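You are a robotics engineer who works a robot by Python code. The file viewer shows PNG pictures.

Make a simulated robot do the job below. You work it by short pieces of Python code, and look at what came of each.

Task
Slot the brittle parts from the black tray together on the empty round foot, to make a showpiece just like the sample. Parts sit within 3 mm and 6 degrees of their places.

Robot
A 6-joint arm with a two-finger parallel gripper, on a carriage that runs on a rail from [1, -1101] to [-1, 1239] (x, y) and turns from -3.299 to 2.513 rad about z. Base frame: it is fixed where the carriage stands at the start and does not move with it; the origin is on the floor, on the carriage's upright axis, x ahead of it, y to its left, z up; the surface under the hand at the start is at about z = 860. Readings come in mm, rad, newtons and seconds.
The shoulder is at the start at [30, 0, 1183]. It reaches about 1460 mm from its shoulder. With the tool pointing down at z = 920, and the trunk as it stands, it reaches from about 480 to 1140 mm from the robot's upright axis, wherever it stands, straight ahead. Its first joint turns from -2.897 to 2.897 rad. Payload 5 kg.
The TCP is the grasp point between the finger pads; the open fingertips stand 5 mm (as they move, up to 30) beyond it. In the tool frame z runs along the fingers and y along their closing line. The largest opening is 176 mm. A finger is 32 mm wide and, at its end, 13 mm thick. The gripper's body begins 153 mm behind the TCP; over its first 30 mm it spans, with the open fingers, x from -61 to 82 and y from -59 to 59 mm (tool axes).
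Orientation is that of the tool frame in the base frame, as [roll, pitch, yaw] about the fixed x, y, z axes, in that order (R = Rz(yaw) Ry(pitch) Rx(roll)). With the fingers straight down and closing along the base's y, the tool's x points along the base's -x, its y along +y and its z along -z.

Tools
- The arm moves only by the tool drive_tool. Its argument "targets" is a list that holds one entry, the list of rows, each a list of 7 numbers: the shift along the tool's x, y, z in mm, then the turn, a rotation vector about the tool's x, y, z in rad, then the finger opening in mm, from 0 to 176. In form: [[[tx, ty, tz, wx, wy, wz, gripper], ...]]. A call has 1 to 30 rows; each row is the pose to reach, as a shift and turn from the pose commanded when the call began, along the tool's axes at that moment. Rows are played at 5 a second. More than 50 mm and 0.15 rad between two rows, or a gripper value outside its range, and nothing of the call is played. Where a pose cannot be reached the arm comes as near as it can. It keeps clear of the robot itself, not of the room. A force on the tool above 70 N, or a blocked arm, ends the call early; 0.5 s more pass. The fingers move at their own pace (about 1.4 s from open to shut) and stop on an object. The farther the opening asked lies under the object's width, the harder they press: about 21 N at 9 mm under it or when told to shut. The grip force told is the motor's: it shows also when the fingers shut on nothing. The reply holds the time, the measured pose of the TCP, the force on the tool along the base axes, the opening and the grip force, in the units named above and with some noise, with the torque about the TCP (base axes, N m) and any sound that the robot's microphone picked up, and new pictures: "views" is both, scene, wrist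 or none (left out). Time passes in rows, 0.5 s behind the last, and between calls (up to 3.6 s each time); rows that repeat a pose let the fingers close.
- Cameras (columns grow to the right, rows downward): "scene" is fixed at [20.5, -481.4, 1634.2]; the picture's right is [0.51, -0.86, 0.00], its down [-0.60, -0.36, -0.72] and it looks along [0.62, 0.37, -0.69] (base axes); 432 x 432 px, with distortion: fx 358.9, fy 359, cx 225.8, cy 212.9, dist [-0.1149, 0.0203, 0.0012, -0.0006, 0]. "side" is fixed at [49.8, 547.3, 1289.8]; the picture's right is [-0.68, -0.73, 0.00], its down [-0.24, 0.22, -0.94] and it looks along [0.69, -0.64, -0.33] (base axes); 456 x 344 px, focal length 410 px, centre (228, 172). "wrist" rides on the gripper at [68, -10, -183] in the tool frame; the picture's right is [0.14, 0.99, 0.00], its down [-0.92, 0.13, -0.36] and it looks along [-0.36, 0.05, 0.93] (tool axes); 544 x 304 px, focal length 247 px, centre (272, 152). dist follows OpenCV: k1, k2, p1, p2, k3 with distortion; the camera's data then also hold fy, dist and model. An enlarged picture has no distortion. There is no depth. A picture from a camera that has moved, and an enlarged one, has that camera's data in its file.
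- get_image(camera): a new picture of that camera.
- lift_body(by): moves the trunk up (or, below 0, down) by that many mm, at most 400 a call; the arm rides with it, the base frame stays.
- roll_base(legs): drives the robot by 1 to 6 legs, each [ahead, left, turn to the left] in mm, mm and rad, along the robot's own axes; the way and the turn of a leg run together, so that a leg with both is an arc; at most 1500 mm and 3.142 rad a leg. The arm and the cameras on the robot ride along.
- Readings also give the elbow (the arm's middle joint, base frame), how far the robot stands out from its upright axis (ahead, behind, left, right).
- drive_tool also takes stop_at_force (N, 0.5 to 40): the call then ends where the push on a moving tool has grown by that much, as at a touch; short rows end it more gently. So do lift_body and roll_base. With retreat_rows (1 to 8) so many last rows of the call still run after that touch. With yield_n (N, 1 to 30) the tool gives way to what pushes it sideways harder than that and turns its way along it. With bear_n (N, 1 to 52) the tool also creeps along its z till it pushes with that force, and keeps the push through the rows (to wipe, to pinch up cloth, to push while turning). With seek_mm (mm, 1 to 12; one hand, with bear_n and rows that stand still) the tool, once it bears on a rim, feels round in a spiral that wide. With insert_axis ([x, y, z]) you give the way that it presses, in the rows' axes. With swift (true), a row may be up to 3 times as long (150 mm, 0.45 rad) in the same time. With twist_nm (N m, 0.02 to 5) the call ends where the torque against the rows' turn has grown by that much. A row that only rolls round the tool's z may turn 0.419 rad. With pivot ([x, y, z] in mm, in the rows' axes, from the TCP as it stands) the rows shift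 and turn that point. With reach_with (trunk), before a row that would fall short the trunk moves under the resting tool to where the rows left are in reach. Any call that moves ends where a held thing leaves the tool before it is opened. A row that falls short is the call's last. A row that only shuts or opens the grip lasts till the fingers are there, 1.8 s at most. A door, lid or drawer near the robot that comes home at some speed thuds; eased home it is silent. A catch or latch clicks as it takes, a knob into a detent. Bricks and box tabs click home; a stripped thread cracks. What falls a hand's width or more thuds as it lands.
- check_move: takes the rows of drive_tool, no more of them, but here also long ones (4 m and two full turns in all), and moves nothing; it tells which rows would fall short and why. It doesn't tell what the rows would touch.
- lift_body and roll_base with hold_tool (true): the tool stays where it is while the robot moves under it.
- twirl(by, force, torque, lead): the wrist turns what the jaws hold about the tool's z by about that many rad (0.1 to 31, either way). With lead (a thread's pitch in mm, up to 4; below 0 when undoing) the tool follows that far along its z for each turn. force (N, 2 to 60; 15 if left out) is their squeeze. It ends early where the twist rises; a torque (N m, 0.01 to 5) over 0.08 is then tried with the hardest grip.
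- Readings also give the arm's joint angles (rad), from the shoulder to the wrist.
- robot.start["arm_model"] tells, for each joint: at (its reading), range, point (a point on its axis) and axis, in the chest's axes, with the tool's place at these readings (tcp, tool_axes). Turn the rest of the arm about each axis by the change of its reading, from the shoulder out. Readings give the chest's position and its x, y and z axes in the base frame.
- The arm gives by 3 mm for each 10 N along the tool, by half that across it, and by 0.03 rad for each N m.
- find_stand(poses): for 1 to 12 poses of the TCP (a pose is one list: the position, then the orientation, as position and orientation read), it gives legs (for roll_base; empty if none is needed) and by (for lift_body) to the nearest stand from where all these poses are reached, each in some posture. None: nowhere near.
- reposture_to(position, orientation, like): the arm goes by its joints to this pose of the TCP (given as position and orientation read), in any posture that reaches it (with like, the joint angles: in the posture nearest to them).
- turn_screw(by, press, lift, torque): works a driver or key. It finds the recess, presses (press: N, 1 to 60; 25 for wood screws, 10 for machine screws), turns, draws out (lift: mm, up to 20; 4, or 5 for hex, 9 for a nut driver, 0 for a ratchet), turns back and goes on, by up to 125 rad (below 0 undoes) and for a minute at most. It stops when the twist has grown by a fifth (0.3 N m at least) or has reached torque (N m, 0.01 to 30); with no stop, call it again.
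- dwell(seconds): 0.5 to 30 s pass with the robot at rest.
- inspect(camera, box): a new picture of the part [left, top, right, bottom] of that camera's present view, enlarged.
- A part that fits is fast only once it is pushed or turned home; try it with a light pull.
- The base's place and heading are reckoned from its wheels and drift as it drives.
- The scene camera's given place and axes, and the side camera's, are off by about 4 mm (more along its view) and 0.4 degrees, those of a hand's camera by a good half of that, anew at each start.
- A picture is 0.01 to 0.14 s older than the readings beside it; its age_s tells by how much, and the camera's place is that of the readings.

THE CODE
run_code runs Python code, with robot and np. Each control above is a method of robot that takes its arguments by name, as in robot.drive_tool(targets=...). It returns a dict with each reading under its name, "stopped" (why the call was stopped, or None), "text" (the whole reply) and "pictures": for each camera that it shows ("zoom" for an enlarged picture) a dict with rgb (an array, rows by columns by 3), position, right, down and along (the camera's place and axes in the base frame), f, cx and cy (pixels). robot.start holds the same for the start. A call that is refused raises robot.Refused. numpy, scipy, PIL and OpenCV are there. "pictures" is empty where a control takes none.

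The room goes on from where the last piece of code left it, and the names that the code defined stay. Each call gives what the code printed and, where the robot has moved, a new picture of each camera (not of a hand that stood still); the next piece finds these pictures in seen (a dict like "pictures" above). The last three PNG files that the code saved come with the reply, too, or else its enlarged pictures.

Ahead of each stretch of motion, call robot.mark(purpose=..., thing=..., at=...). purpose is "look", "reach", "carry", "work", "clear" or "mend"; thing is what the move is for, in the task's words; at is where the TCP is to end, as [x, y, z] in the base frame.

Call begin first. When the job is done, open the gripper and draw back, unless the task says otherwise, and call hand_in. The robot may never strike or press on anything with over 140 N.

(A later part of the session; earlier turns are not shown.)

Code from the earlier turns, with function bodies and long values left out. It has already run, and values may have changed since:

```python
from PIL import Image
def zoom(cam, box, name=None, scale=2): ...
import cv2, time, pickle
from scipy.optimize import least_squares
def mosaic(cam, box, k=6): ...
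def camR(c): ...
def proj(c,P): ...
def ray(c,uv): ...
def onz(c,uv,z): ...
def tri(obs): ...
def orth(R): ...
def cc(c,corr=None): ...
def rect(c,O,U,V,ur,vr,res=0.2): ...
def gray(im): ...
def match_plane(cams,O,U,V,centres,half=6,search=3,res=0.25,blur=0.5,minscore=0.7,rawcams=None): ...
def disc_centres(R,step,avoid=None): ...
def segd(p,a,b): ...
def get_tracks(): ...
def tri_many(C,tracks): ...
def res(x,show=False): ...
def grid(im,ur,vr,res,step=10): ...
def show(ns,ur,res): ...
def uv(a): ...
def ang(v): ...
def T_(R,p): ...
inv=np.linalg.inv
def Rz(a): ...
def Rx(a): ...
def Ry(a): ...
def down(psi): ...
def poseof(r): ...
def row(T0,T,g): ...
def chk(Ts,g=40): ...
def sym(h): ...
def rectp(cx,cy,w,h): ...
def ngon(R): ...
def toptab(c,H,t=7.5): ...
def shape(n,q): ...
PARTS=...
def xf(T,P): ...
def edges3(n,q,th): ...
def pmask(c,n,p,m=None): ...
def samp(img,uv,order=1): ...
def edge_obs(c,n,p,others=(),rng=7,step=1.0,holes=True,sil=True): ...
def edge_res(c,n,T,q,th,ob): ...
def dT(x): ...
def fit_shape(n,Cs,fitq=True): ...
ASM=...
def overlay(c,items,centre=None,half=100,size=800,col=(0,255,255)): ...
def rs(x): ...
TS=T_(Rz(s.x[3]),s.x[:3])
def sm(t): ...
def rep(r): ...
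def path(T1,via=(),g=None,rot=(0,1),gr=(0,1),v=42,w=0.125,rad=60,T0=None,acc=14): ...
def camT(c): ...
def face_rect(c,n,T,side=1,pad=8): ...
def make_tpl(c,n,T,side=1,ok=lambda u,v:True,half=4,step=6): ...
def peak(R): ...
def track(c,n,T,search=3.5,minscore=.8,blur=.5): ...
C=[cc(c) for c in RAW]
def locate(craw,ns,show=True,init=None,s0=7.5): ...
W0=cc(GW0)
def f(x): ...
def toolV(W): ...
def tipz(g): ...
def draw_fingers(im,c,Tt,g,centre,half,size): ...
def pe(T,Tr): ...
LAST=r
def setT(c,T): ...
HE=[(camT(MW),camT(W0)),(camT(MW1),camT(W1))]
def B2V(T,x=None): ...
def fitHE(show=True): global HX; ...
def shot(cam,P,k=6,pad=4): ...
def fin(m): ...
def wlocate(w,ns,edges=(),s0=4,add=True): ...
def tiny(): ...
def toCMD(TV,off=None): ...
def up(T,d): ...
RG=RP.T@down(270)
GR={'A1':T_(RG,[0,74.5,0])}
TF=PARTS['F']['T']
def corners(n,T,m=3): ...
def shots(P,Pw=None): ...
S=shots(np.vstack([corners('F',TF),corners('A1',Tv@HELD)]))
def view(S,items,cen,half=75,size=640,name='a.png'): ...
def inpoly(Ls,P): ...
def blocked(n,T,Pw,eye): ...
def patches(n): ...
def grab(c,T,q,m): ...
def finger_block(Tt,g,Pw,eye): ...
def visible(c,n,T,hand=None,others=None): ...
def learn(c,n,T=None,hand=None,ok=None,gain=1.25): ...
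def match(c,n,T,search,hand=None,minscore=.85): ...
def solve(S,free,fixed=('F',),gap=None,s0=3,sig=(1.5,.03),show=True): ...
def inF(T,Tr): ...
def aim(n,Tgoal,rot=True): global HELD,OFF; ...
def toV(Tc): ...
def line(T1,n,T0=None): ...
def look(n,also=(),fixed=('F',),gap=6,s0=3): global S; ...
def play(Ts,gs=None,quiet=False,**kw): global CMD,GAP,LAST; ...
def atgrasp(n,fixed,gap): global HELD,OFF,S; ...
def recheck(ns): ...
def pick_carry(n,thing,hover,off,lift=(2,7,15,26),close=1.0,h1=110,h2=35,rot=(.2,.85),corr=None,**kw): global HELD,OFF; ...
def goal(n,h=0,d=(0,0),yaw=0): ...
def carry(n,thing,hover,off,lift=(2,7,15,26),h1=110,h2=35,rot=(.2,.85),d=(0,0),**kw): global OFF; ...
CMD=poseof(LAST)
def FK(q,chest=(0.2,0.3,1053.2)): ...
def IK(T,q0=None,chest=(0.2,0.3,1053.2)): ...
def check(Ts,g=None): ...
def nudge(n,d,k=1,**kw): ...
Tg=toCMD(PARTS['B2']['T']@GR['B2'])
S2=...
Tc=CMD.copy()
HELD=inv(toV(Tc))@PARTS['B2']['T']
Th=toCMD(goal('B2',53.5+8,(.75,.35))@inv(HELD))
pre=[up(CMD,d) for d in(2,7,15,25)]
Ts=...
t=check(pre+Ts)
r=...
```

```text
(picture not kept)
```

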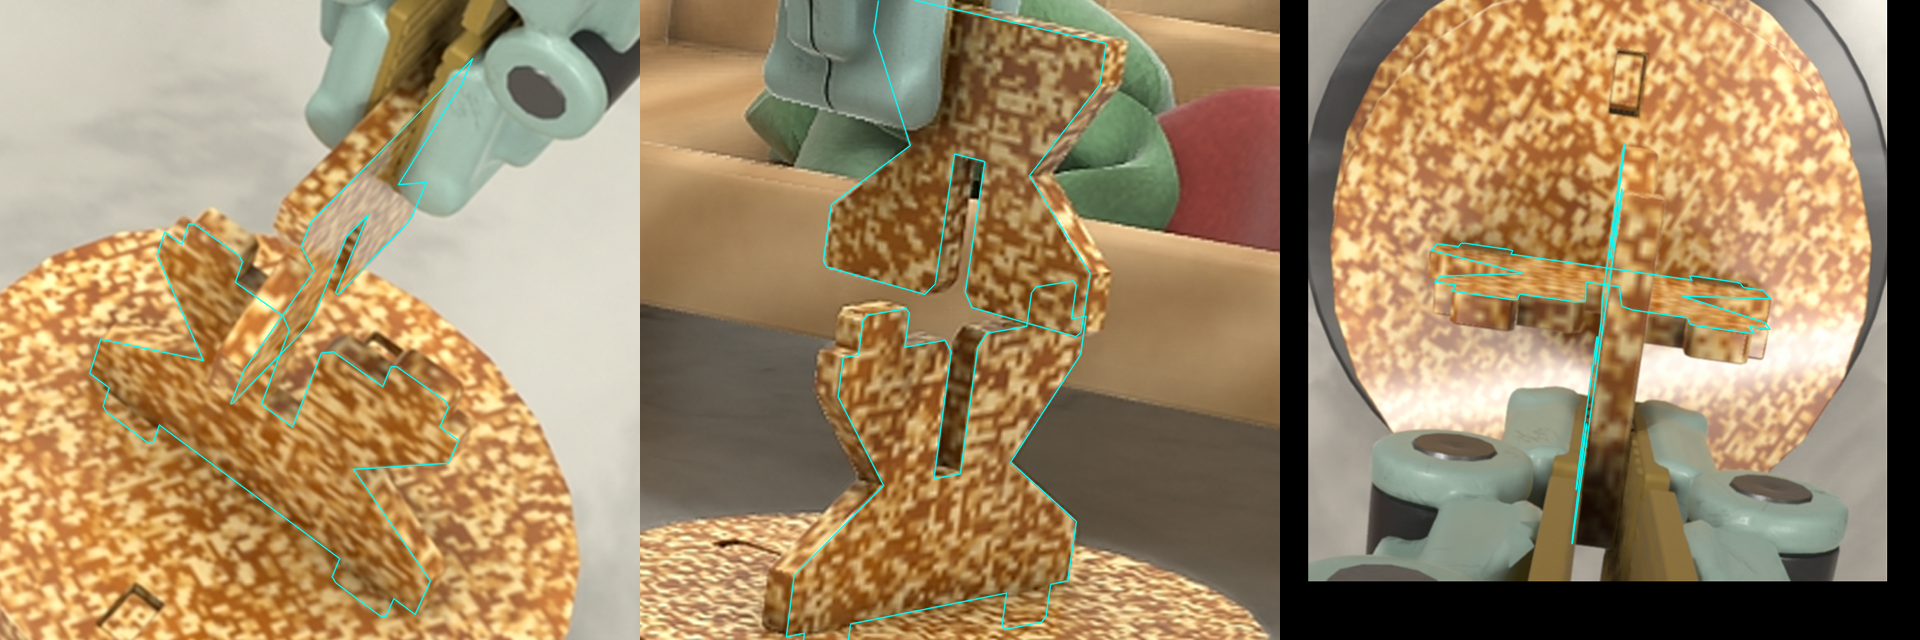

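```python
print(learn(S[1],'B2',hand=(toolV(S[2]),6),gain=9))
T1=aim('B2',goal('B2',58,(.6,.5)))
r=play(line(T1,3)+[up(T1,-2),up(T1,-3.7)],stop_at_force=4); look('B2',also=('A2','D1'))
```

```text
24
{'clock': 91.2, 'position': [532.5, -478.0, 1069.8], 'orientation': [-3.122, 0.004, 2.868], 'force': [0.1, -0.2, 0.0], 'ft_torque': [0.03, 0.06, 0.0], 'finger_gap': 6.1, 'grasp_force': 19.8, 'stopped': None} []
  err [ 0.81 -1.63 -0.87 -0.27 -0.14  0.06] None [0.752, 0.375, 0.0, 1.815, -0.021, 0.939, -0.466] 5
scene/B2:15(0.23) scene/A2:50(0.16) scene/D1:91(0.11) side/B2:37(0.08) side/A2:57(0.07) side/D1:87(0.18) wrist/B2:6(0.40) wrist/A2:2(0.92) wrist/D1:62(0.24)
B2 vs place [ 1.22 -0.87 54.05 -0.52 -0.12  0.03]
A2 vs place [ 0.68  0.4   0.47  0.01  0.08 -0.02]
D1 vs place [ 0.4   0.52  0.26  0.03  0.05 -0.06]
moved vs expected [ 0.62 -1.37 -0.25 -0.52 -0.12  0.03]  slip [-0.06 -0.03  0.01  0.05 -0.04 -0.07]  off [-4.01 -0.    3.43 -0.28  0.05  0.07]
at 91 s; pictures: scene, wrist, side, t.png
```

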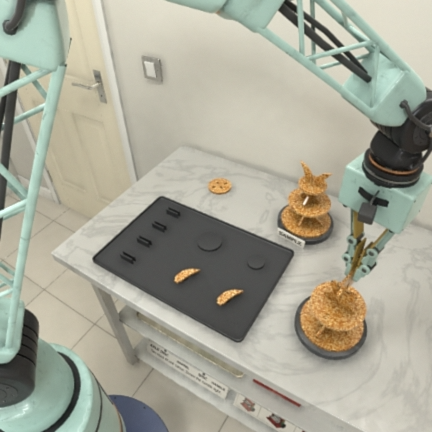

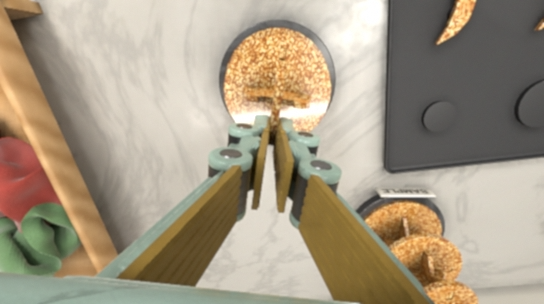

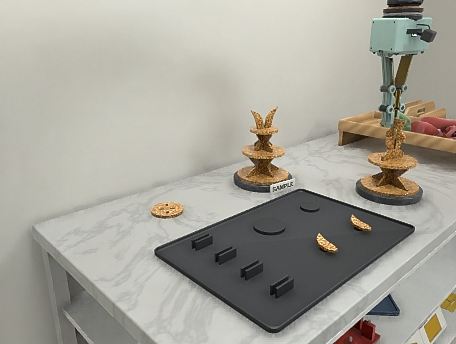

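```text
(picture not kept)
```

```python
r=nudge('B2',(-.25,.7,-2.0),2,stop_at_force=3.5); look('B2',also=('A2','D1'))
```

```text
{'clock': 92.0, 'position': [532.4, -476.1, 1069.9], 'orientation': [-3.12, 0.004, 2.868], 'force': [-0.6, -0.2, -0.7], 'ft_torque': [-0.04, -0.01, -0.04], 'finger_gap': 6.1, 'grasp_force': 20.1, 'stopped': None} []
  err [ 0.76 -0.47  1.23 -0.38 -0.11  0.06] None [0.749, 0.375, 0.0, 1.819, -0.023, 0.934, -0.464] 2
scene/B2:14(0.24) scene/A2:47(0.18) scene/D1:91(0.12) side/B2:38(0.10) side/A2:54(0.08) side/D1:87(0.21) wrist/B2:6(0.45) wrist/A2:2(1.04) wrist/D1:63(0.24)
B2 vs place [ 1.24  0.71 52.47 -0.62 -0.16  0.07]
A2 vs place [ 0.69  0.35  0.44  0.01  0.11 -0.03]
D1 vs place [ 0.39  0.47  0.23  0.04  0.04 -0.07]
moved vs expected [ 0.28  0.88  0.42 -0.1  -0.03  0.03]  slip [-0.05 -0.06 -0.07  0.08 -0.06 -0.02]  off [-3.5   0.87  3.77 -0.3   0.08  0.09]
at 92 s; pictures: scene, wrist, side, t.png
```

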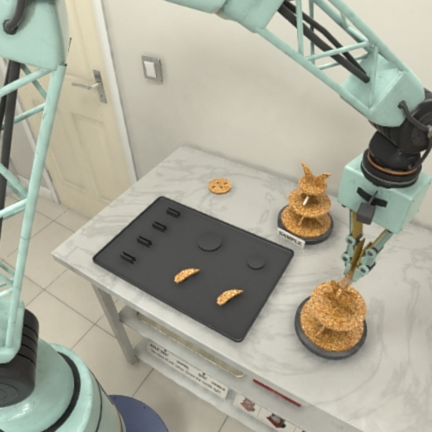

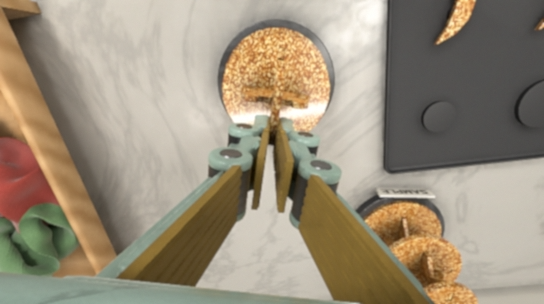

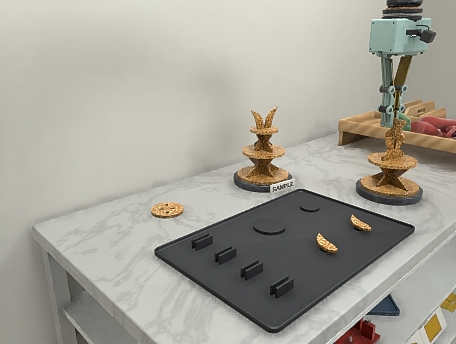

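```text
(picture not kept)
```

```python
r=nudge('B2',(-.35,-.3,-23.5),7,stop_at_force=3.5); look('B2',also=('A2','D1'))
```

```text
{'clock': 93.7, 'position': [531.0, -476.8, 1044.5], 'orientation': [-3.12, 0.002, 2.869], 'force': [-0.2, -0.4, 0.1], 'ft_torque': [0.05, 0.02, 0.0], 'finger_gap': 6.1, 'grasp_force': 19.5, 'stopped': None} []
  err [-0.22 -0.97 -0.67 -0.35  0.    0.11] None [0.75, 0.396, 0.0, 1.847, -0.023, 0.888, -0.464] 7
scene/B2:9(0.22) scene/A2:42(0.18) scene/D1:89(0.13) side/B2:29(0.10) side/A2:46(0.09) side/D1:85(0.17) wrist/B2:6(0.42) wrist/A2:6(0.81) wrist/D1:56(0.26)
B2 vs place [-0.02  0.37 27.68 -0.62 -0.15  0.03]
A2 vs place [0.67 0.45 0.49 0.01 0.12 0.04]
D1 vs place [ 0.39  0.56  0.28  0.02  0.06 -0.06]
moved vs expected [-0.91 -0.04 -1.29  0.    0.01 -0.04]  slip [-0.07 -0.11  0.03  0.1  -0.06  0.04]  off [-4.38  1.09  2.48 -0.19  0.12  0.09]
at 94 s; pictures: scene, wrist, side, t.png
```

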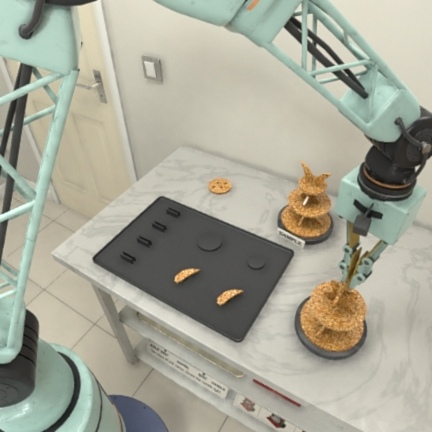

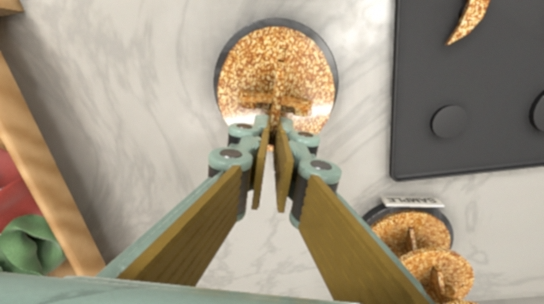

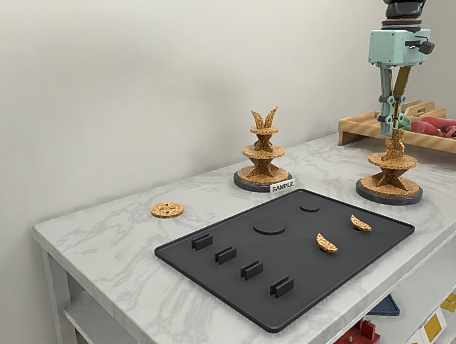

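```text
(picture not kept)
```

```python
Ts=[aim('B2',goal('B2',h,(x,.2)),rot=False) for h,x in((26.3,.25),(24.5,.3),(22,.3),(19,.3),(15.5,.3),(12,.3),(8.5,.3),(5.5,.3),(3.2,.3),(1.6,.3),(.5,.3),(-.4,.3),(-1.2,.3))]
r=play(Ts,stop_at_force=4); look('B2',also=('A2','D1'))
```

```text
{'clock': 96.7, 'position': [533.6, -477.3, 1017.6], 'orientation': [-3.12, 0.002, 2.869], 'force': [0.4, 1.2, 0.4], 'ft_torque': [-0.02, 0.0, 0.04], 'finger_gap': 6.1, 'grasp_force': 19.6, 'stopped': None} []
  err [ 2.12 -1.22  1.31 -0.35  0.    0.11] None [0.752, 0.421, 0.0, 1.873, -0.023, 0.838, -0.464] 13
scene/B2:10(0.20) scene/A2:41(0.20) scene/D1:83(0.16) side/B2:23(0.14) side/A2:30(0.11) side/D1:74(0.19) wrist/B2:6(0.34) wrist/A2:13(1.49) wrist/D1:58(0.33)
B2 vs place [ 1.   -1.09  0.54 -0.64 -0.2   0.  ]
A2 vs place [ 0.71 -0.27  0.43  0.04  0.12 -0.  ]
D1 vs place [ 0.41  0.22  0.23  0.04  0.01 -0.07]
moved vs expected [ 0.7  -1.29  1.74 -0.02 -0.05 -0.03]  slip [ 0.    0.03  0.06 -0.03  0.02  0.01]  off [-4.11 -0.32  4.31 -0.25  0.07  0.07]
at 97 s; pictures: scene, wrist, side, t.png
```

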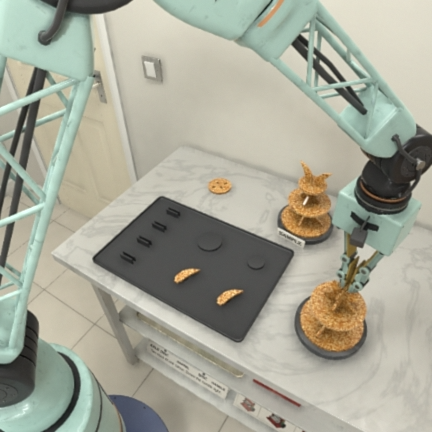

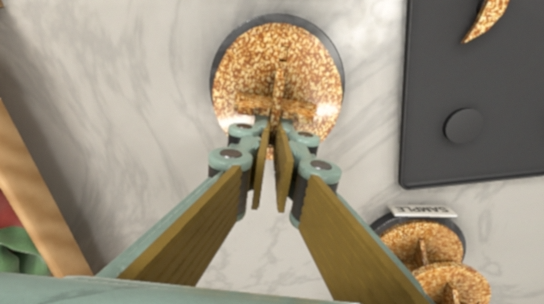

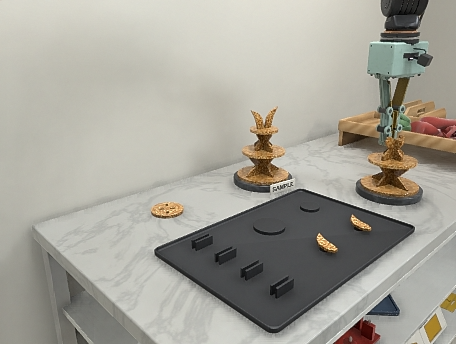

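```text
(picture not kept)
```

```python
GR['D2']=T_(down(-97.5),[0,0,-4+2.0+tipz(78.8)]); ASM['D2']=ASM['D2']@T_(Rz(180),[0,0,0]); print(ang((TF@ASM['D2']@GR['D2'])[:3,0]),tipz(78.8),tipz(96))
OFF=np.array([-4.5,-2.2,4.0,-.1,.05,0]); Tg=toCMD(PARTS['D2']['T']@GR['D2'])
Ts,gs=path(Tg,via=[CMD[:3,3]+[0,0,68],[650,-130,1040],Tg[:3,3]+[0,0,65]],rot=(.15,.8),g=96,gr=(.15,.7),rad=28,acc=7)
t=check(Ts,96); print(len(Ts),t)
if t.startswith('every'):
    robot.mark(purpose='clear',thing='small cross plate',at=up(CMD,45)[:3,3].tolist())
    r=play([CMD],18)
    robot.mark(purpose='reach',thing='small disc',at=Tg[:3,3].tolist())
    r=play(Ts,np.maximum(gs,18))
    atgrasp('D2',(),96); S2=recheck(['A2','B2','D1'])
    cen=PARTS['D2']['T'][:3,3]
    Image.fromarray(np.hstack([draw_fingers(overlay(c,[('D2',PARTS['D2']['T'])],cen,65,500),c,toolV(S[2]),96,cen,65,500) for c in S])).save('a.png')
```

```text
156.77150372402528 26.76756484355282 24.83599297069736
24 every row is in reach
{'clock': 97.2, 'position': [533.7, -477.3, 1017.6], 'orientation': [-3.12, 0.002, 2.869], 'force': [0.3, -0.2, 0.5], 'ft_torque': [0.01, 0.04, 0.0], 'finger_gap': 17.8, 'grasp_force': 0.2, 'stopped': None} []
  err [ 2.22 -1.22  1.31 -0.35  0.    0.11] [0.05, 0.25, -0.15] [0.752, 0.421, 0.0, 1.871, -0.023, 0.838, -0.464] 1
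{'clock': 102.4, 'position': [826.4, 32.0, 892.1], 'orientation': [-3.125, 0.002, -2.266], 'force': [2.0, 0.3, 10.3], 'ft_torque': [-0.45, -0.36, 0.01], 'finger_gap': 97.2, 'grasp_force': 2.3, 'stopped': None} []
  err [ 3.   -0.81  2.76 -0.62 -0.75  0.05] None [-0.044, 0.665, 0.0, 1.719, -0.014, 0.744, -0.822] 24

tool vs wanted [ 1.68  1.77  4.05 -0.7  -0.73  0.07] off [-2.82 -0.43  8.05 -0.8  -0.68  0.07]
scene/A2:41(0.19) scene/B2:15(0.17) scene/D1:83(0.15) side/A2:30(0.11) side/B2:25(0.18) side/D1:74(0.20)
A2 vs place [ 0.73 -0.1   0.44  0.02  0.08  0.01]
B2 vs place [ 1.01 -0.89  0.54 -0.66 -0.14  0.02]
D1 vs place [ 0.43  0.4   0.23  0.03  0.03 -0.07]
at 102 s; pictures: scene, wrist, side, t.png, a.png
```

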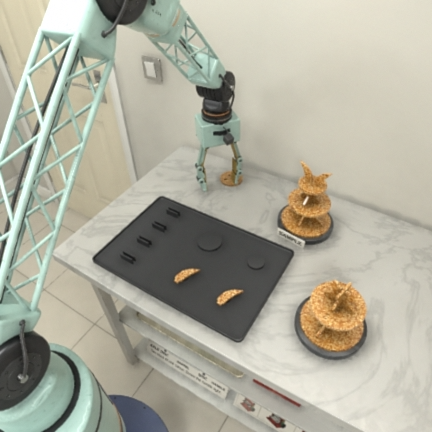

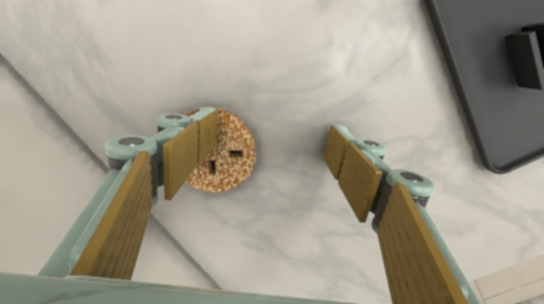

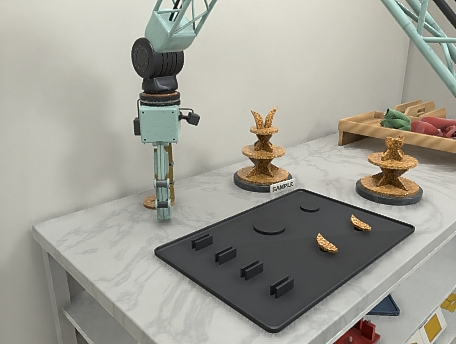

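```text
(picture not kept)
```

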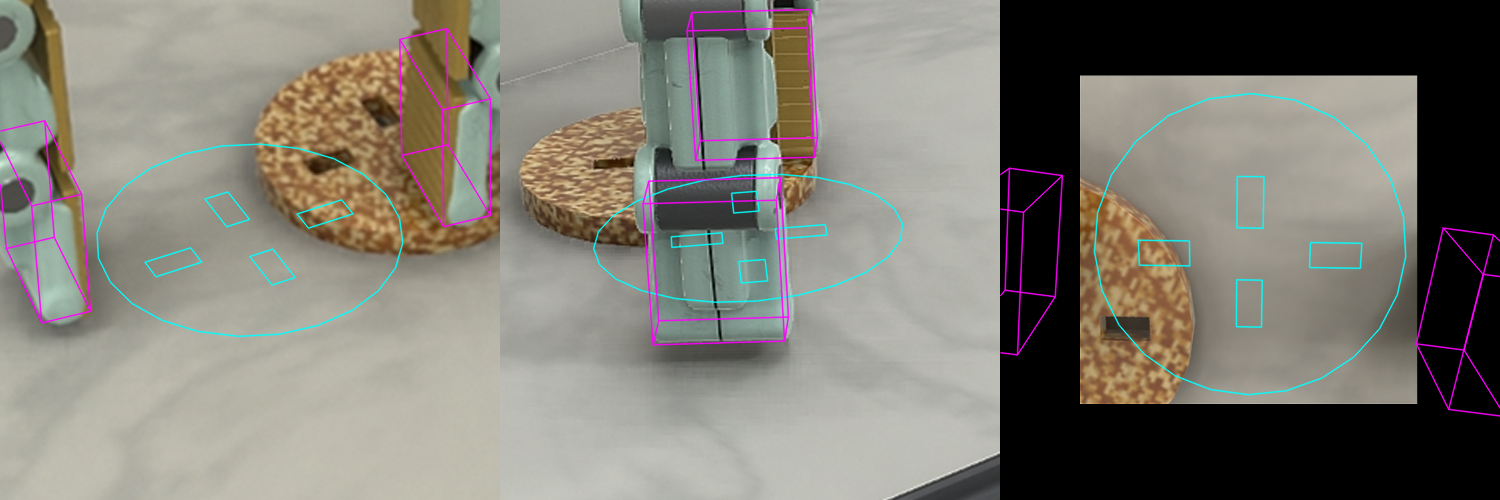

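```python
print(LAST['text'])
w=seen['wrist']; wv=setT(w,B2V(camT(w)@dT(HX[7:]))); c0=onz(wv,(213,150),872.6); print(c0)
g=PARTS['D2']['T'].copy(); g[:2,3]=c0[:2]
S=shots(corners('D2',g,12))
view(S,[('D2',g)],g[:3,3],55,600)
```

```text
clock: 102.4
position: [826.4, 32.0, 892.1]
orientation: [-3.125, 0.002, -2.266]
force: [2.0, 0.3, 10.3]
ft_torque: [-0.45, -0.36, 0.01]
finger_gap: 97.2
grasp_force: 2.3
joint angles: [-0.044, 0.665, 0.0, 1.719, -0.014, 0.744, -0.822]
elbow: [466.6, 18.4, 1536.0]
joints allow a turn about the tool's z of: [3.84, -2.094]
trunk travel left (down, up): [-20.0, 330.0]
robot x, y, heading: [1.5, -3.0, 0.001]
stands out: [894.0, 247.0, 1470.0, 1331.0]
chest position: [-0.1, 0.7, 1053.3]
chest axes: [[1.0, 0.0001, 0.0003], [-0.0001, 1.0, 0.0], [-0.0003, 0.0, 1.0]]
[872.99  17.39 872.6 ]
at 102 s; pictures: a.png
```

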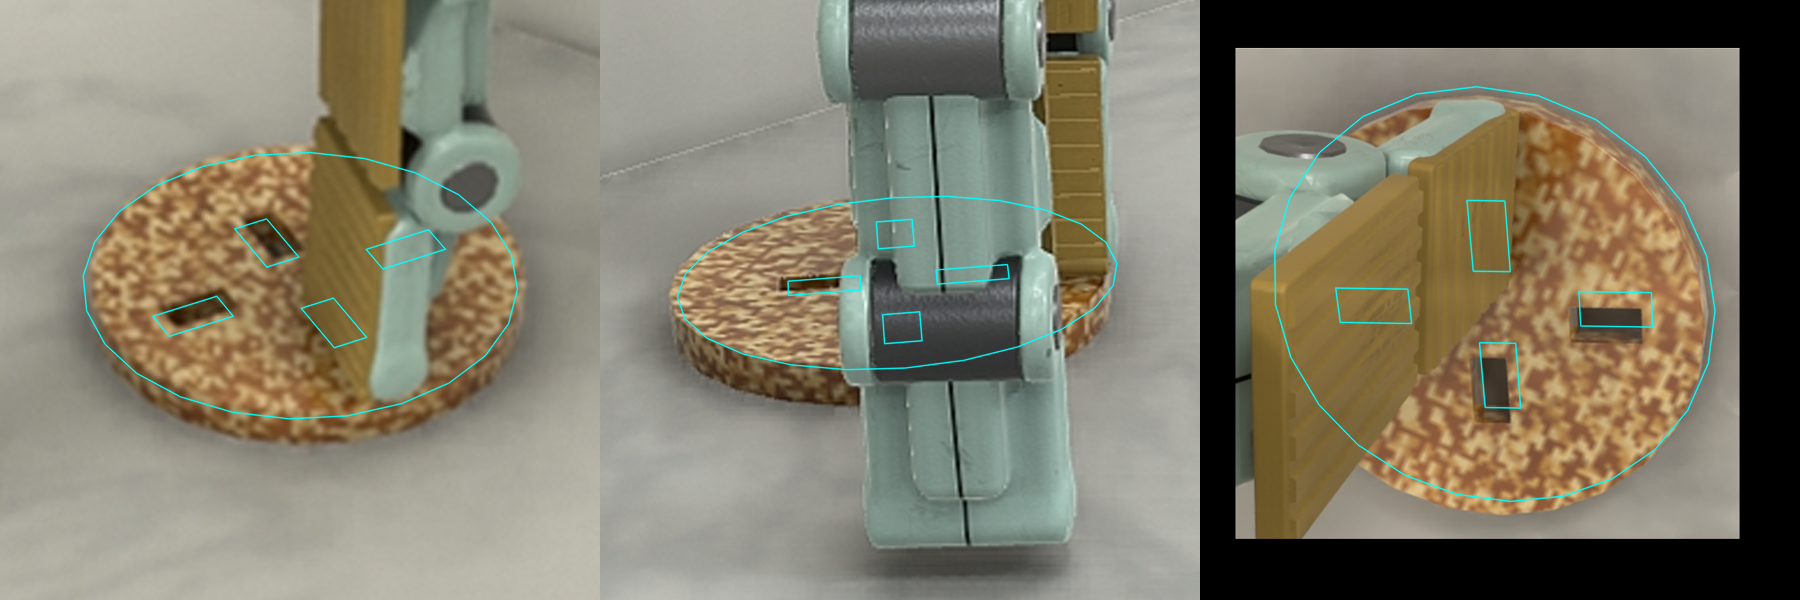

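```python
HE.pop(); fitHE(False)
g[:2,3]+=[1.7,1]
Tn=solve(S,{'D2':g},(),97,4); print(pe(Tn['D2'],PARTS['D2']['T0']),pe(toolV(S[2]),CMD))
print('table far edge',onz(C[0],(1100,140),864.6),onz(C[1],(300,497),864.6))
OFF=np.array([-3.3,-1.6,4.5,-.1,.05,0]); Tg=toCMD(up(T_(Rz(ang(Tn['D2'][:3,0])),np.r_[Tn['D2'][:2,3],868.57]),0)@GR['D2'])
if onz(C[0],(1100,140),864.6)[0]-Tg[0,3]>105:
    robot.mark(purpose='mend',thing='small disc',at=up(Tg,16)[:3,3].tolist())
    r=play(*path(up(Tg,16),via=[CMD[:3,3]+[0,0,28],Tg[:3,3]+[0,0,28]],rad=12,v=20,acc=7))
    atgrasp('D2',(),96)
```

```text
scene/D2:37(0.11) side/D2:24(0.12) wrist/D2:36(0.24)
[ 56.56 -13.13   0.06  -0.14   0.09  -0.45] [-3.33 -1.74  7.61 -0.65 -0.67  0.01]
table far edge [974.23 -50.11 864.6 ] [ 964.4  -152.82  864.6 ]
at 102 s; pictures: none, as the robot has not moved
```

```python
print([onz(W0,u,864.6) for u in((200,651),(800,718),(1380,783))])
print([onz(wv,u,864.6) for u in((0,55),(100,165),(215,283))])
Tt=toolV(S[2]); P=xf(Tt,[[x,y,z] for x in(-90,90) for y in(-90,90) for z in(30,-400)])
A=[shot('scene',P,3),shot('side',P,3)]
ims=[]
for c in A:
    im=c['rgb'].copy()
    for z in(-155,-240,-290,-335):
        for R,col in((60,(255,0,0)),(85,(0,0,255))):
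            cv2.polylines(im,[proj(c,xf(Tt,np.c_[ngon(R),np.full(24,z)])).astype(np.int32)],True,col,1,cv2.LINE_AA)
    ims.append(cv2.resize(im,(im.shape[1]*900//im.shape[0],900)))
Image.fromarray(np.hstack(ims)).save('a.png')
```

```text
[array([ 973.01, -871.16,  864.6 ]), array([ 973.45, -428.22,  864.6 ]), array([974.14,  36.36, 864.6 ])]
[array([ 975.1 , -138.24,  864.6 ]), array([977.54, -25.27, 864.6 ]), array([973.52, 152.48, 864.6 ])]
at 102 s; pictures: a.png
```

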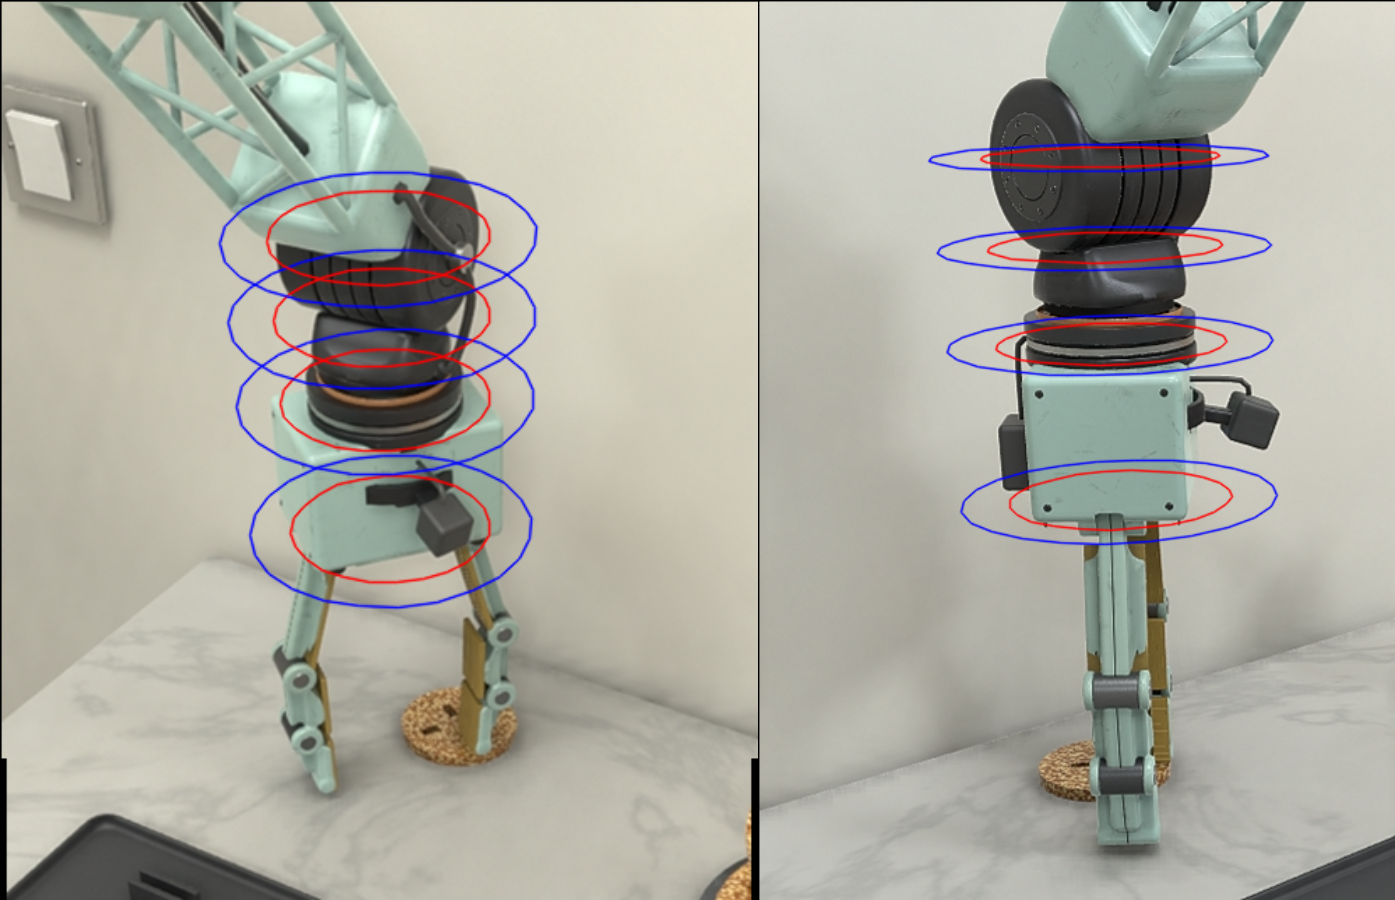

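```python
robot.mark(purpose='mend',thing='small disc',at=up(Tg,16)[:3,3].tolist())
r=play(*path(up(Tg,16),via=[CMD[:3,3]+[0,0,28],Tg[:3,3]+[0,0,28]],rad=12,v=20,acc=7))
S=shots(corners('D2',PARTS['D2']['T'],12)); old=PARTS['D2']['T'].copy()
Tn=solve(S,{'D2':old},(),96,4); print(pe(Tn['D2'],old)); OFF=pe(toolV(S[2]),CMD); print(OFF,pe(toolV(S[2]),Tn['D2']@GR['D2']))
view(S,[],old[:3,3],55,500)
```

```text
{'clock': 104.5, 'position': [879.0, 19.0, 904.5], 'orientation': [-3.139, 0.001, -2.275], 'force': [-0.2, 0.5, -0.3], 'ft_torque': [-0.06, 0.03, -0.01], 'finger_gap': 96.0, 'grasp_force': 0.1, 'stopped': None} []
  err [ 0.25 -0.08 -0.34 -0.15 -0.1  -0.02] None [-0.023, 0.719, 0.0, 1.564, -0.002, 0.853, -0.841] 8
scene/D2:77(0.11) side/D2:31(0.18) wrist/D2:68(0.20)
[-0.26  0.16  0.07  0.14 -0.12 -0.1 ]
[-6.29 -0.5   4.58 -0.16 -0.2  -0.07] [-2.71  0.94 15.95 -0.06 -0.23  0.03]
at 104 s; pictures: scene, wrist, side, a.png
```

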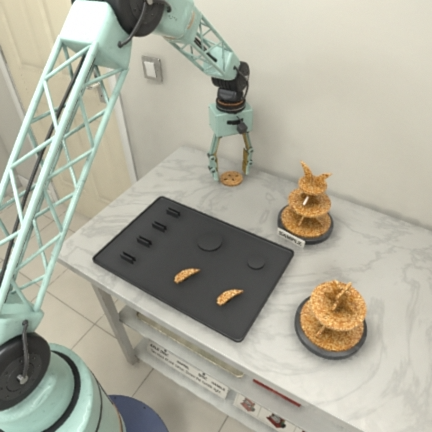

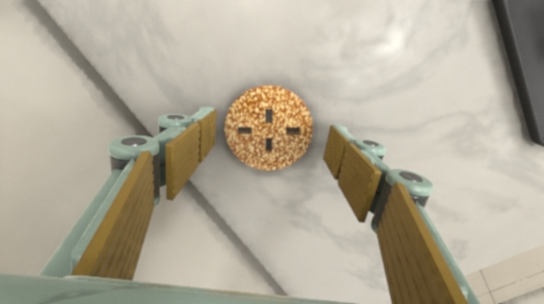

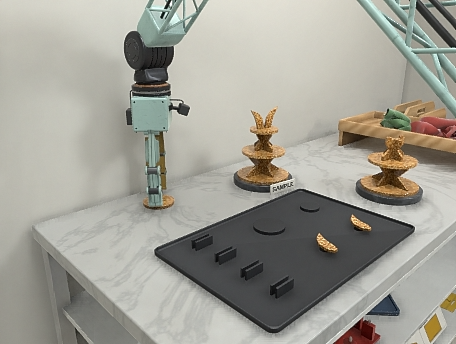

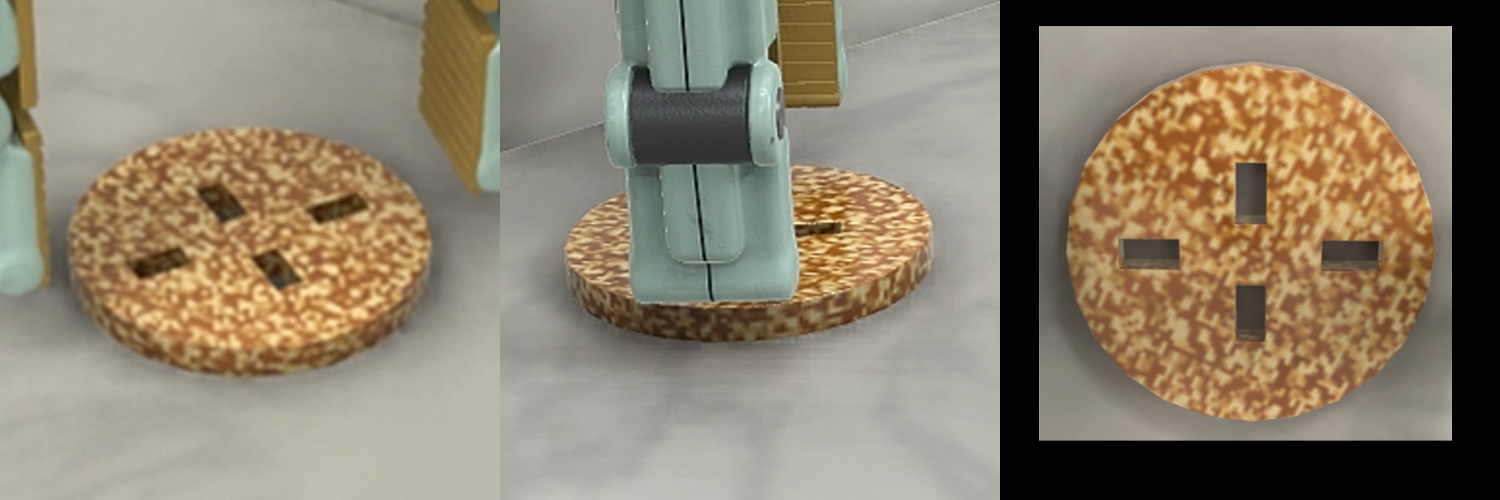

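```python
def holefit(n,c):
    p=PARTS[n]; o=edge_obs(c,n,p,rng=4,sil=False)
    s=least_squares(lambda x:edge_res(c,n,p['T']@dT([x[0],x[1],0,0,0,np.radians(x[2])]),np.array(p['q'])+np.r_[0,x[3:]],p['th'],o),np.zeros(7),loss='soft_l1',f_scale=.5); print('holes',len(o),s.x[:3],np.array(p['q'])[1:]+s.x[3:])
holefit('D2',S[2])
Tg=toCMD(PARTS['D2']['T']@GR['D2']); Tg[:3,:3]=CMD[:3,:3]; Tg[:2,3]=CMD[:2,3]+.75*(Tg[:2,3]-CMD[:2,3])
robot.mark(purpose='reach',thing='small disc',at=Tg[:3,3].tolist())
r=play(line(Tg,4),stop_at_force=4); atgrasp('D2',(),96)
```

```text
holes 99 [ 0.06 -0.03  0.07] [21.95 13.45 13.14  6.64]
{'clock': 105.6, 'position': [880.6, 18.4, 890.4], 'orientation': [-3.136, 0.004, -2.273], 'force': [0.3, 1.0, 0.6], 'ft_torque': [0.0, 0.03, 0.01], 'finger_gap': 96.0, 'grasp_force': 0.0, 'stopped': None} []
  err [-0.19  0.02  1.51 -0.13 -0.34  0.1 ] None [-0.023, 0.737, 0.0, 1.567, -0.003, 0.834, -0.841] 4
wrist/D2:68(0.20)
tool vs wanted [-0.43  0.74 -0.05 -0.05 -0.28  0.04] off [-6.04  0.01  4.53 -0.15 -0.25 -0.06]
at 106 s; pictures: scene, wrist, side, t.png
```

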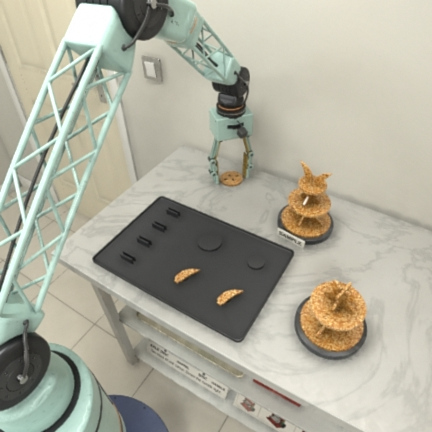

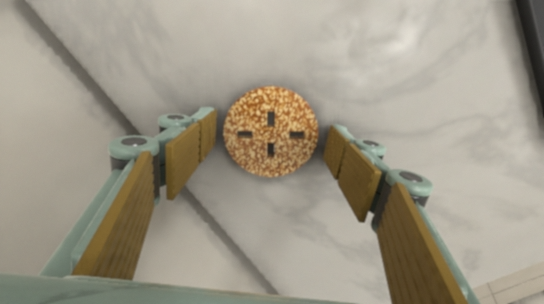

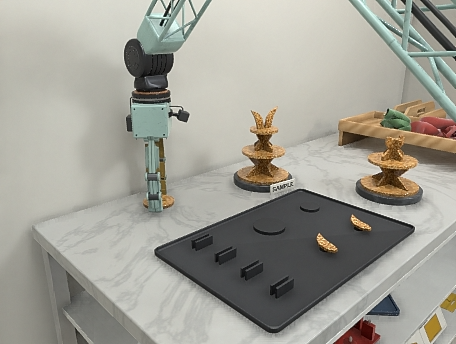

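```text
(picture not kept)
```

```python
r=play([CMD],74.3); assert r['grasp_force']>7 and r['finger_gap']>76
HELD[1,3]=0
OFF=np.array([-3.4,-.5,3.8,-.05,.05,.05]); Th=toCMD(goal('D2',13.5,(.8,-.1))@inv(HELD))
pre=[up(CMD,d) for d in(3,11)]
Ts,gs=path(Th,via=[CMD[:3,3]+[0,0,60],[630,-110,1050],Th[:3,3]+[20,120,28],Th[:3,3]+[0,0,25]],T0=pre[-1],rot=(.12,.8),rad=45,acc=10)
t=check(pre+Ts); print(len(pre+Ts),t,min(np.linalg.norm(T[:2,3]-TS[:2,3]) for T in Ts))
if t.startswith('every'):
    robot.mark(purpose='carry',thing='small disc',at=Th[:3,3].tolist())
    r=play(pre+Ts); look('D2',also=('A2','D1'),gap=79)
    view(S,[(k,PARTS[k]['T']) for k in('A2','D2')],TF[:3,3]+[0,0,125],60,500)
```

```text
{'clock': 106.4, 'position': [880.8, 17.9, 890.9], 'orientation': [-3.136, 0.004, -2.273], 'force': [-0.1, 0.7, -0.2], 'ft_torque': [0.01, 0.01, 0.0], 'finger_gap': 79.1, 'grasp_force': 10.1, 'stopped': None} []
  err [ 0.01 -0.48  2.01 -0.13 -0.34  0.1 ] [-0.14, -0.01, -0.16] [-0.023, 0.737, 0.0, 1.567, -0.003, 0.834, -0.843] 1
25 every row is in reach 221.92861624665446
{'clock': 111.9, 'position': [510.0, -468.8, 1053.4], 'orientation': [-3.138, 0.004, 2.735], 'force': [-0.1, 0.3, -0.3], 'ft_torque': [-0.04, 0.01, 0.0], 'finger_gap': 79.1, 'grasp_force': 9.7, 'stopped': None} []
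  err [ 0.64  0.93 -0.35 -0.05 -0.04 -0.05] None [0.773, 0.365, 0.0, 1.876, -0.003, 0.895, -0.367] 25
scene/D2:69(0.10) scene/A2:15(0.15) scene/D1:76(0.15) side/D2:49(0.27) side/A2:25(0.10) side/D1:74(0.19) wrist/F:2(0.49) wrist/D2:57(0.33) wrist/D1:26(0.24)
D2 vs place [ 0.    2.3  12.31  0.06  0.02 -0.02]
A2 vs place [ 0.7  -0.1   0.48 -0.04  0.06 -0.06]
D1 vs place [ 0.42  0.43  0.25  0.02  0.02 -0.06]
moved vs expected [-0.8   2.4  -1.19  0.06  0.02 -0.02]  slip [-0.39  0.22  0.48  0.05 -0.08  0.01]  off [-3.94  1.92  3.08  0.09  0.11  0.04]
at 112 s; pictures: scene, wrist, side, t.png, a.png
```

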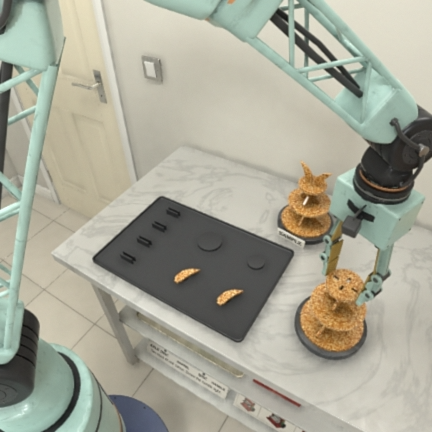

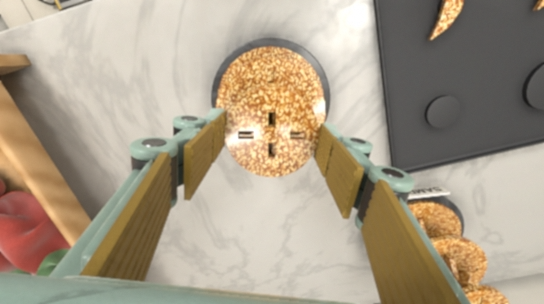

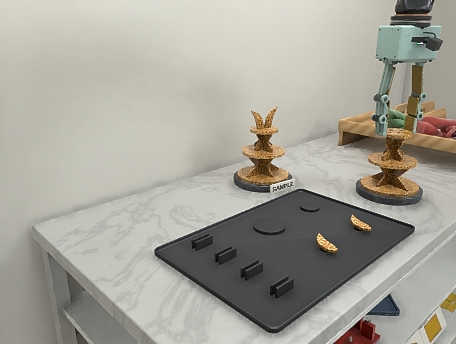

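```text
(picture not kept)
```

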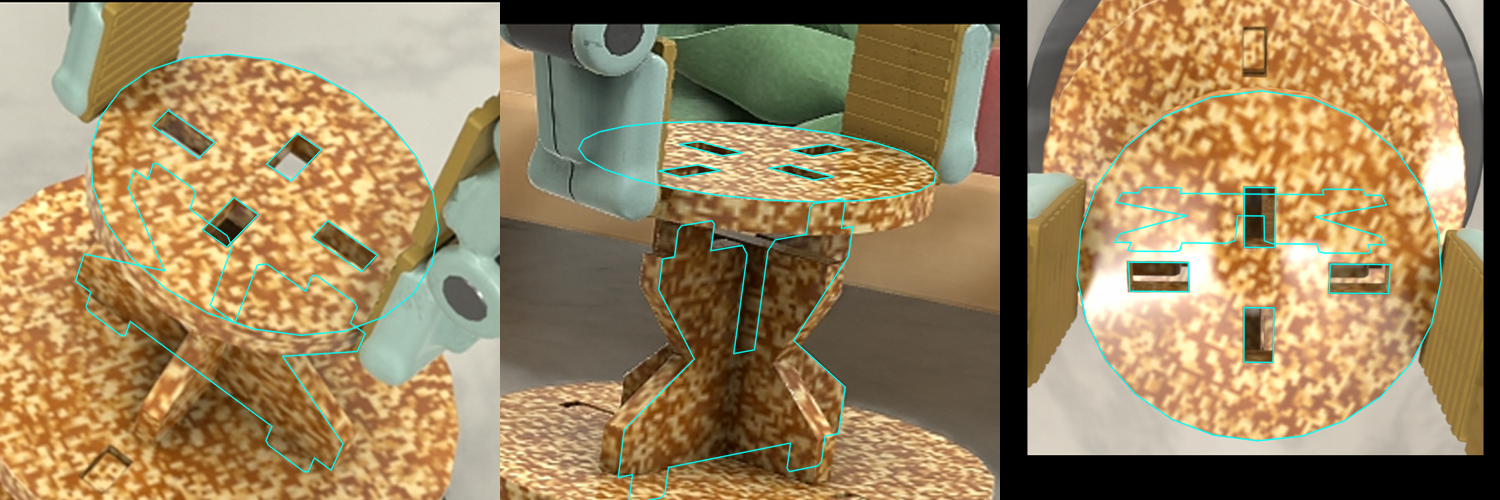

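```python
r=nudge('D2',(.5,-1.65,-2.9),3,stop_at_force=3.5); look('D2',also=('A2','D1'),fixed=(),gap=79)
```

```text
{'clock': 112.8, 'position': [511.4, -472.6, 1051.8], 'orientation': [-3.138, 0.002, 2.735], 'force': [-1.8, 0.5, -0.2], 'ft_torque': [0.02, 0.03, -0.01], 'finger_gap': 79.1, 'grasp_force': 10.2, 'stopped': None} []
  err [ 2.   -1.15  0.95 -0.01  0.06 -0.05] None [0.775, 0.368, 0.0, 1.874, -0.002, 0.895, -0.37] 3
scene/D2:69(0.10) scene/A2:15(0.13) scene/D1:75(0.16) side/D2:49(0.24) side/A2:26(0.10) side/D1:75(0.20) wrist/D2:55(0.33) wrist/D1:27(0.19)
D2 vs place [ 0.99 -0.21 10.61  0.1   0.03 -0.04]
A2 vs place [ 0.71 -0.09  0.44  0.01  0.1  -0.05]
D1 vs place [ 0.4   0.43  0.24  0.03  0.02 -0.06]
moved vs expected [ 0.49 -0.86  1.2   0.04  0.01 -0.02]  slip [-0.   -0.   -0.   -0.02  0.03 -0.01]  off [-3.7   0.95  4.29  0.1   0.09  0.01]
at 113 s; pictures: scene, wrist, side, t.png
```

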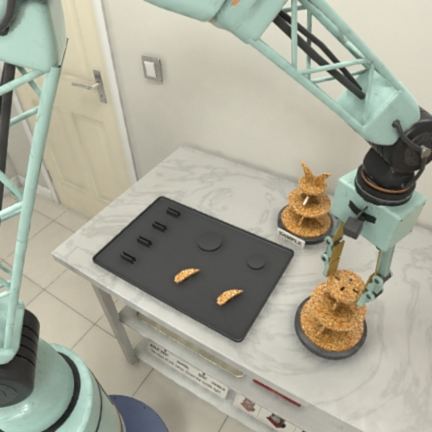

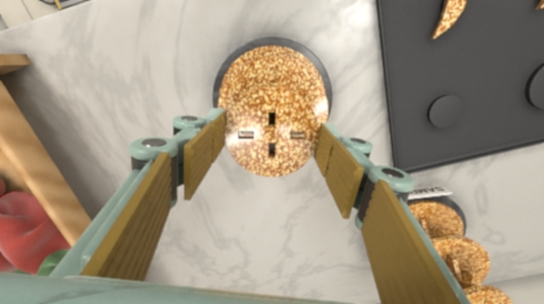

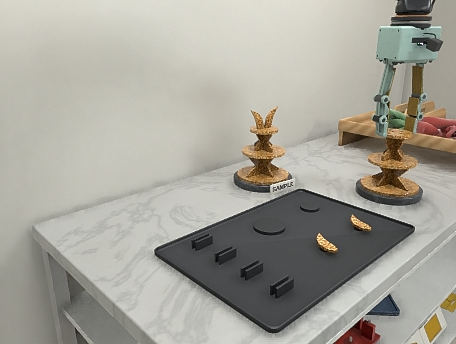

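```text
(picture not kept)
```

```python
Ts=[aim('D2',goal('D2',h,(1.2,-.3)),rot=False) for h in(9.6,8.6,7.6,6.6,5.4,4,2.7,1.6,.6,-.3,-1)]
r=play(Ts,stop_at_force=3.2); look('D2',also=('A2','D1'),fixed=(),gap=79)
```

```text
{'clock': 115.4, 'position': [509.7, -472.3, 1041.5], 'orientation': [-3.138, 0.002, 2.735], 'force': [0.7, 0.4, 0.1], 'ft_torque': [-0.02, -0.01, 0.01], 'finger_gap': 79.1, 'grasp_force': 10.5, 'stopped': "stopped in row 10: the force on the tool changed by as much as was asked; the commanded pose now lies on the row's line, as far along as the tool got"} []
  err [ 0.13 -0.71  0.93 -0.01  0.06 -0.05] None [0.777, 0.379, 0.0, 1.883, -0.002, 0.876, -0.37] 11
scene/D2:69(0.10) scene/A2:5(0.13) scene/D1:73(0.15) side/D2:51(0.26) side/A2:20(0.12) side/D1:76(0.18) wrist/D2:56(0.35) wrist/A2:1(0.31) wrist/D1:24(0.18)
D2 vs place [ 0.86 -0.98  0.65  0.08  0.06 -0.03]
A2 vs place [ 0.65 -0.24  0.52  0.26  0.28  0.13]
D1 vs place [ 0.4   0.2   0.3   0.04  0.02 -0.06]
moved vs expected [-0.34 -0.68  0.32 -0.01  0.03  0.01]  slip [-0.   -0.   -0.    0.02  0.03 -0.01]  off [-4.22  0.39  4.61  0.1   0.09  0.01]
at 115 s; pictures: scene, wrist, side, t.png
```

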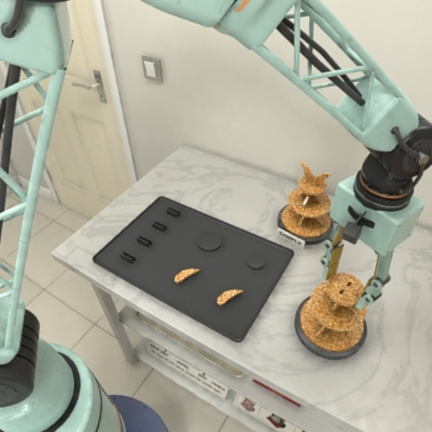

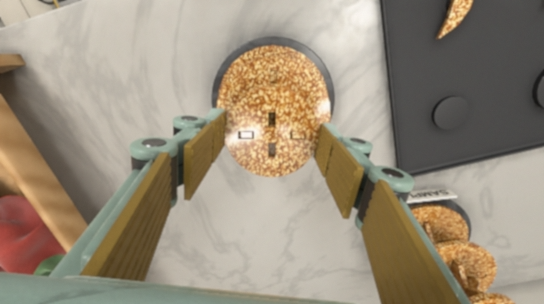

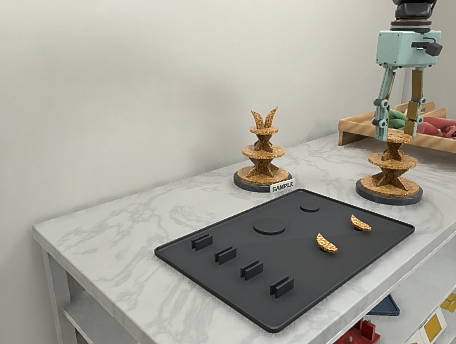

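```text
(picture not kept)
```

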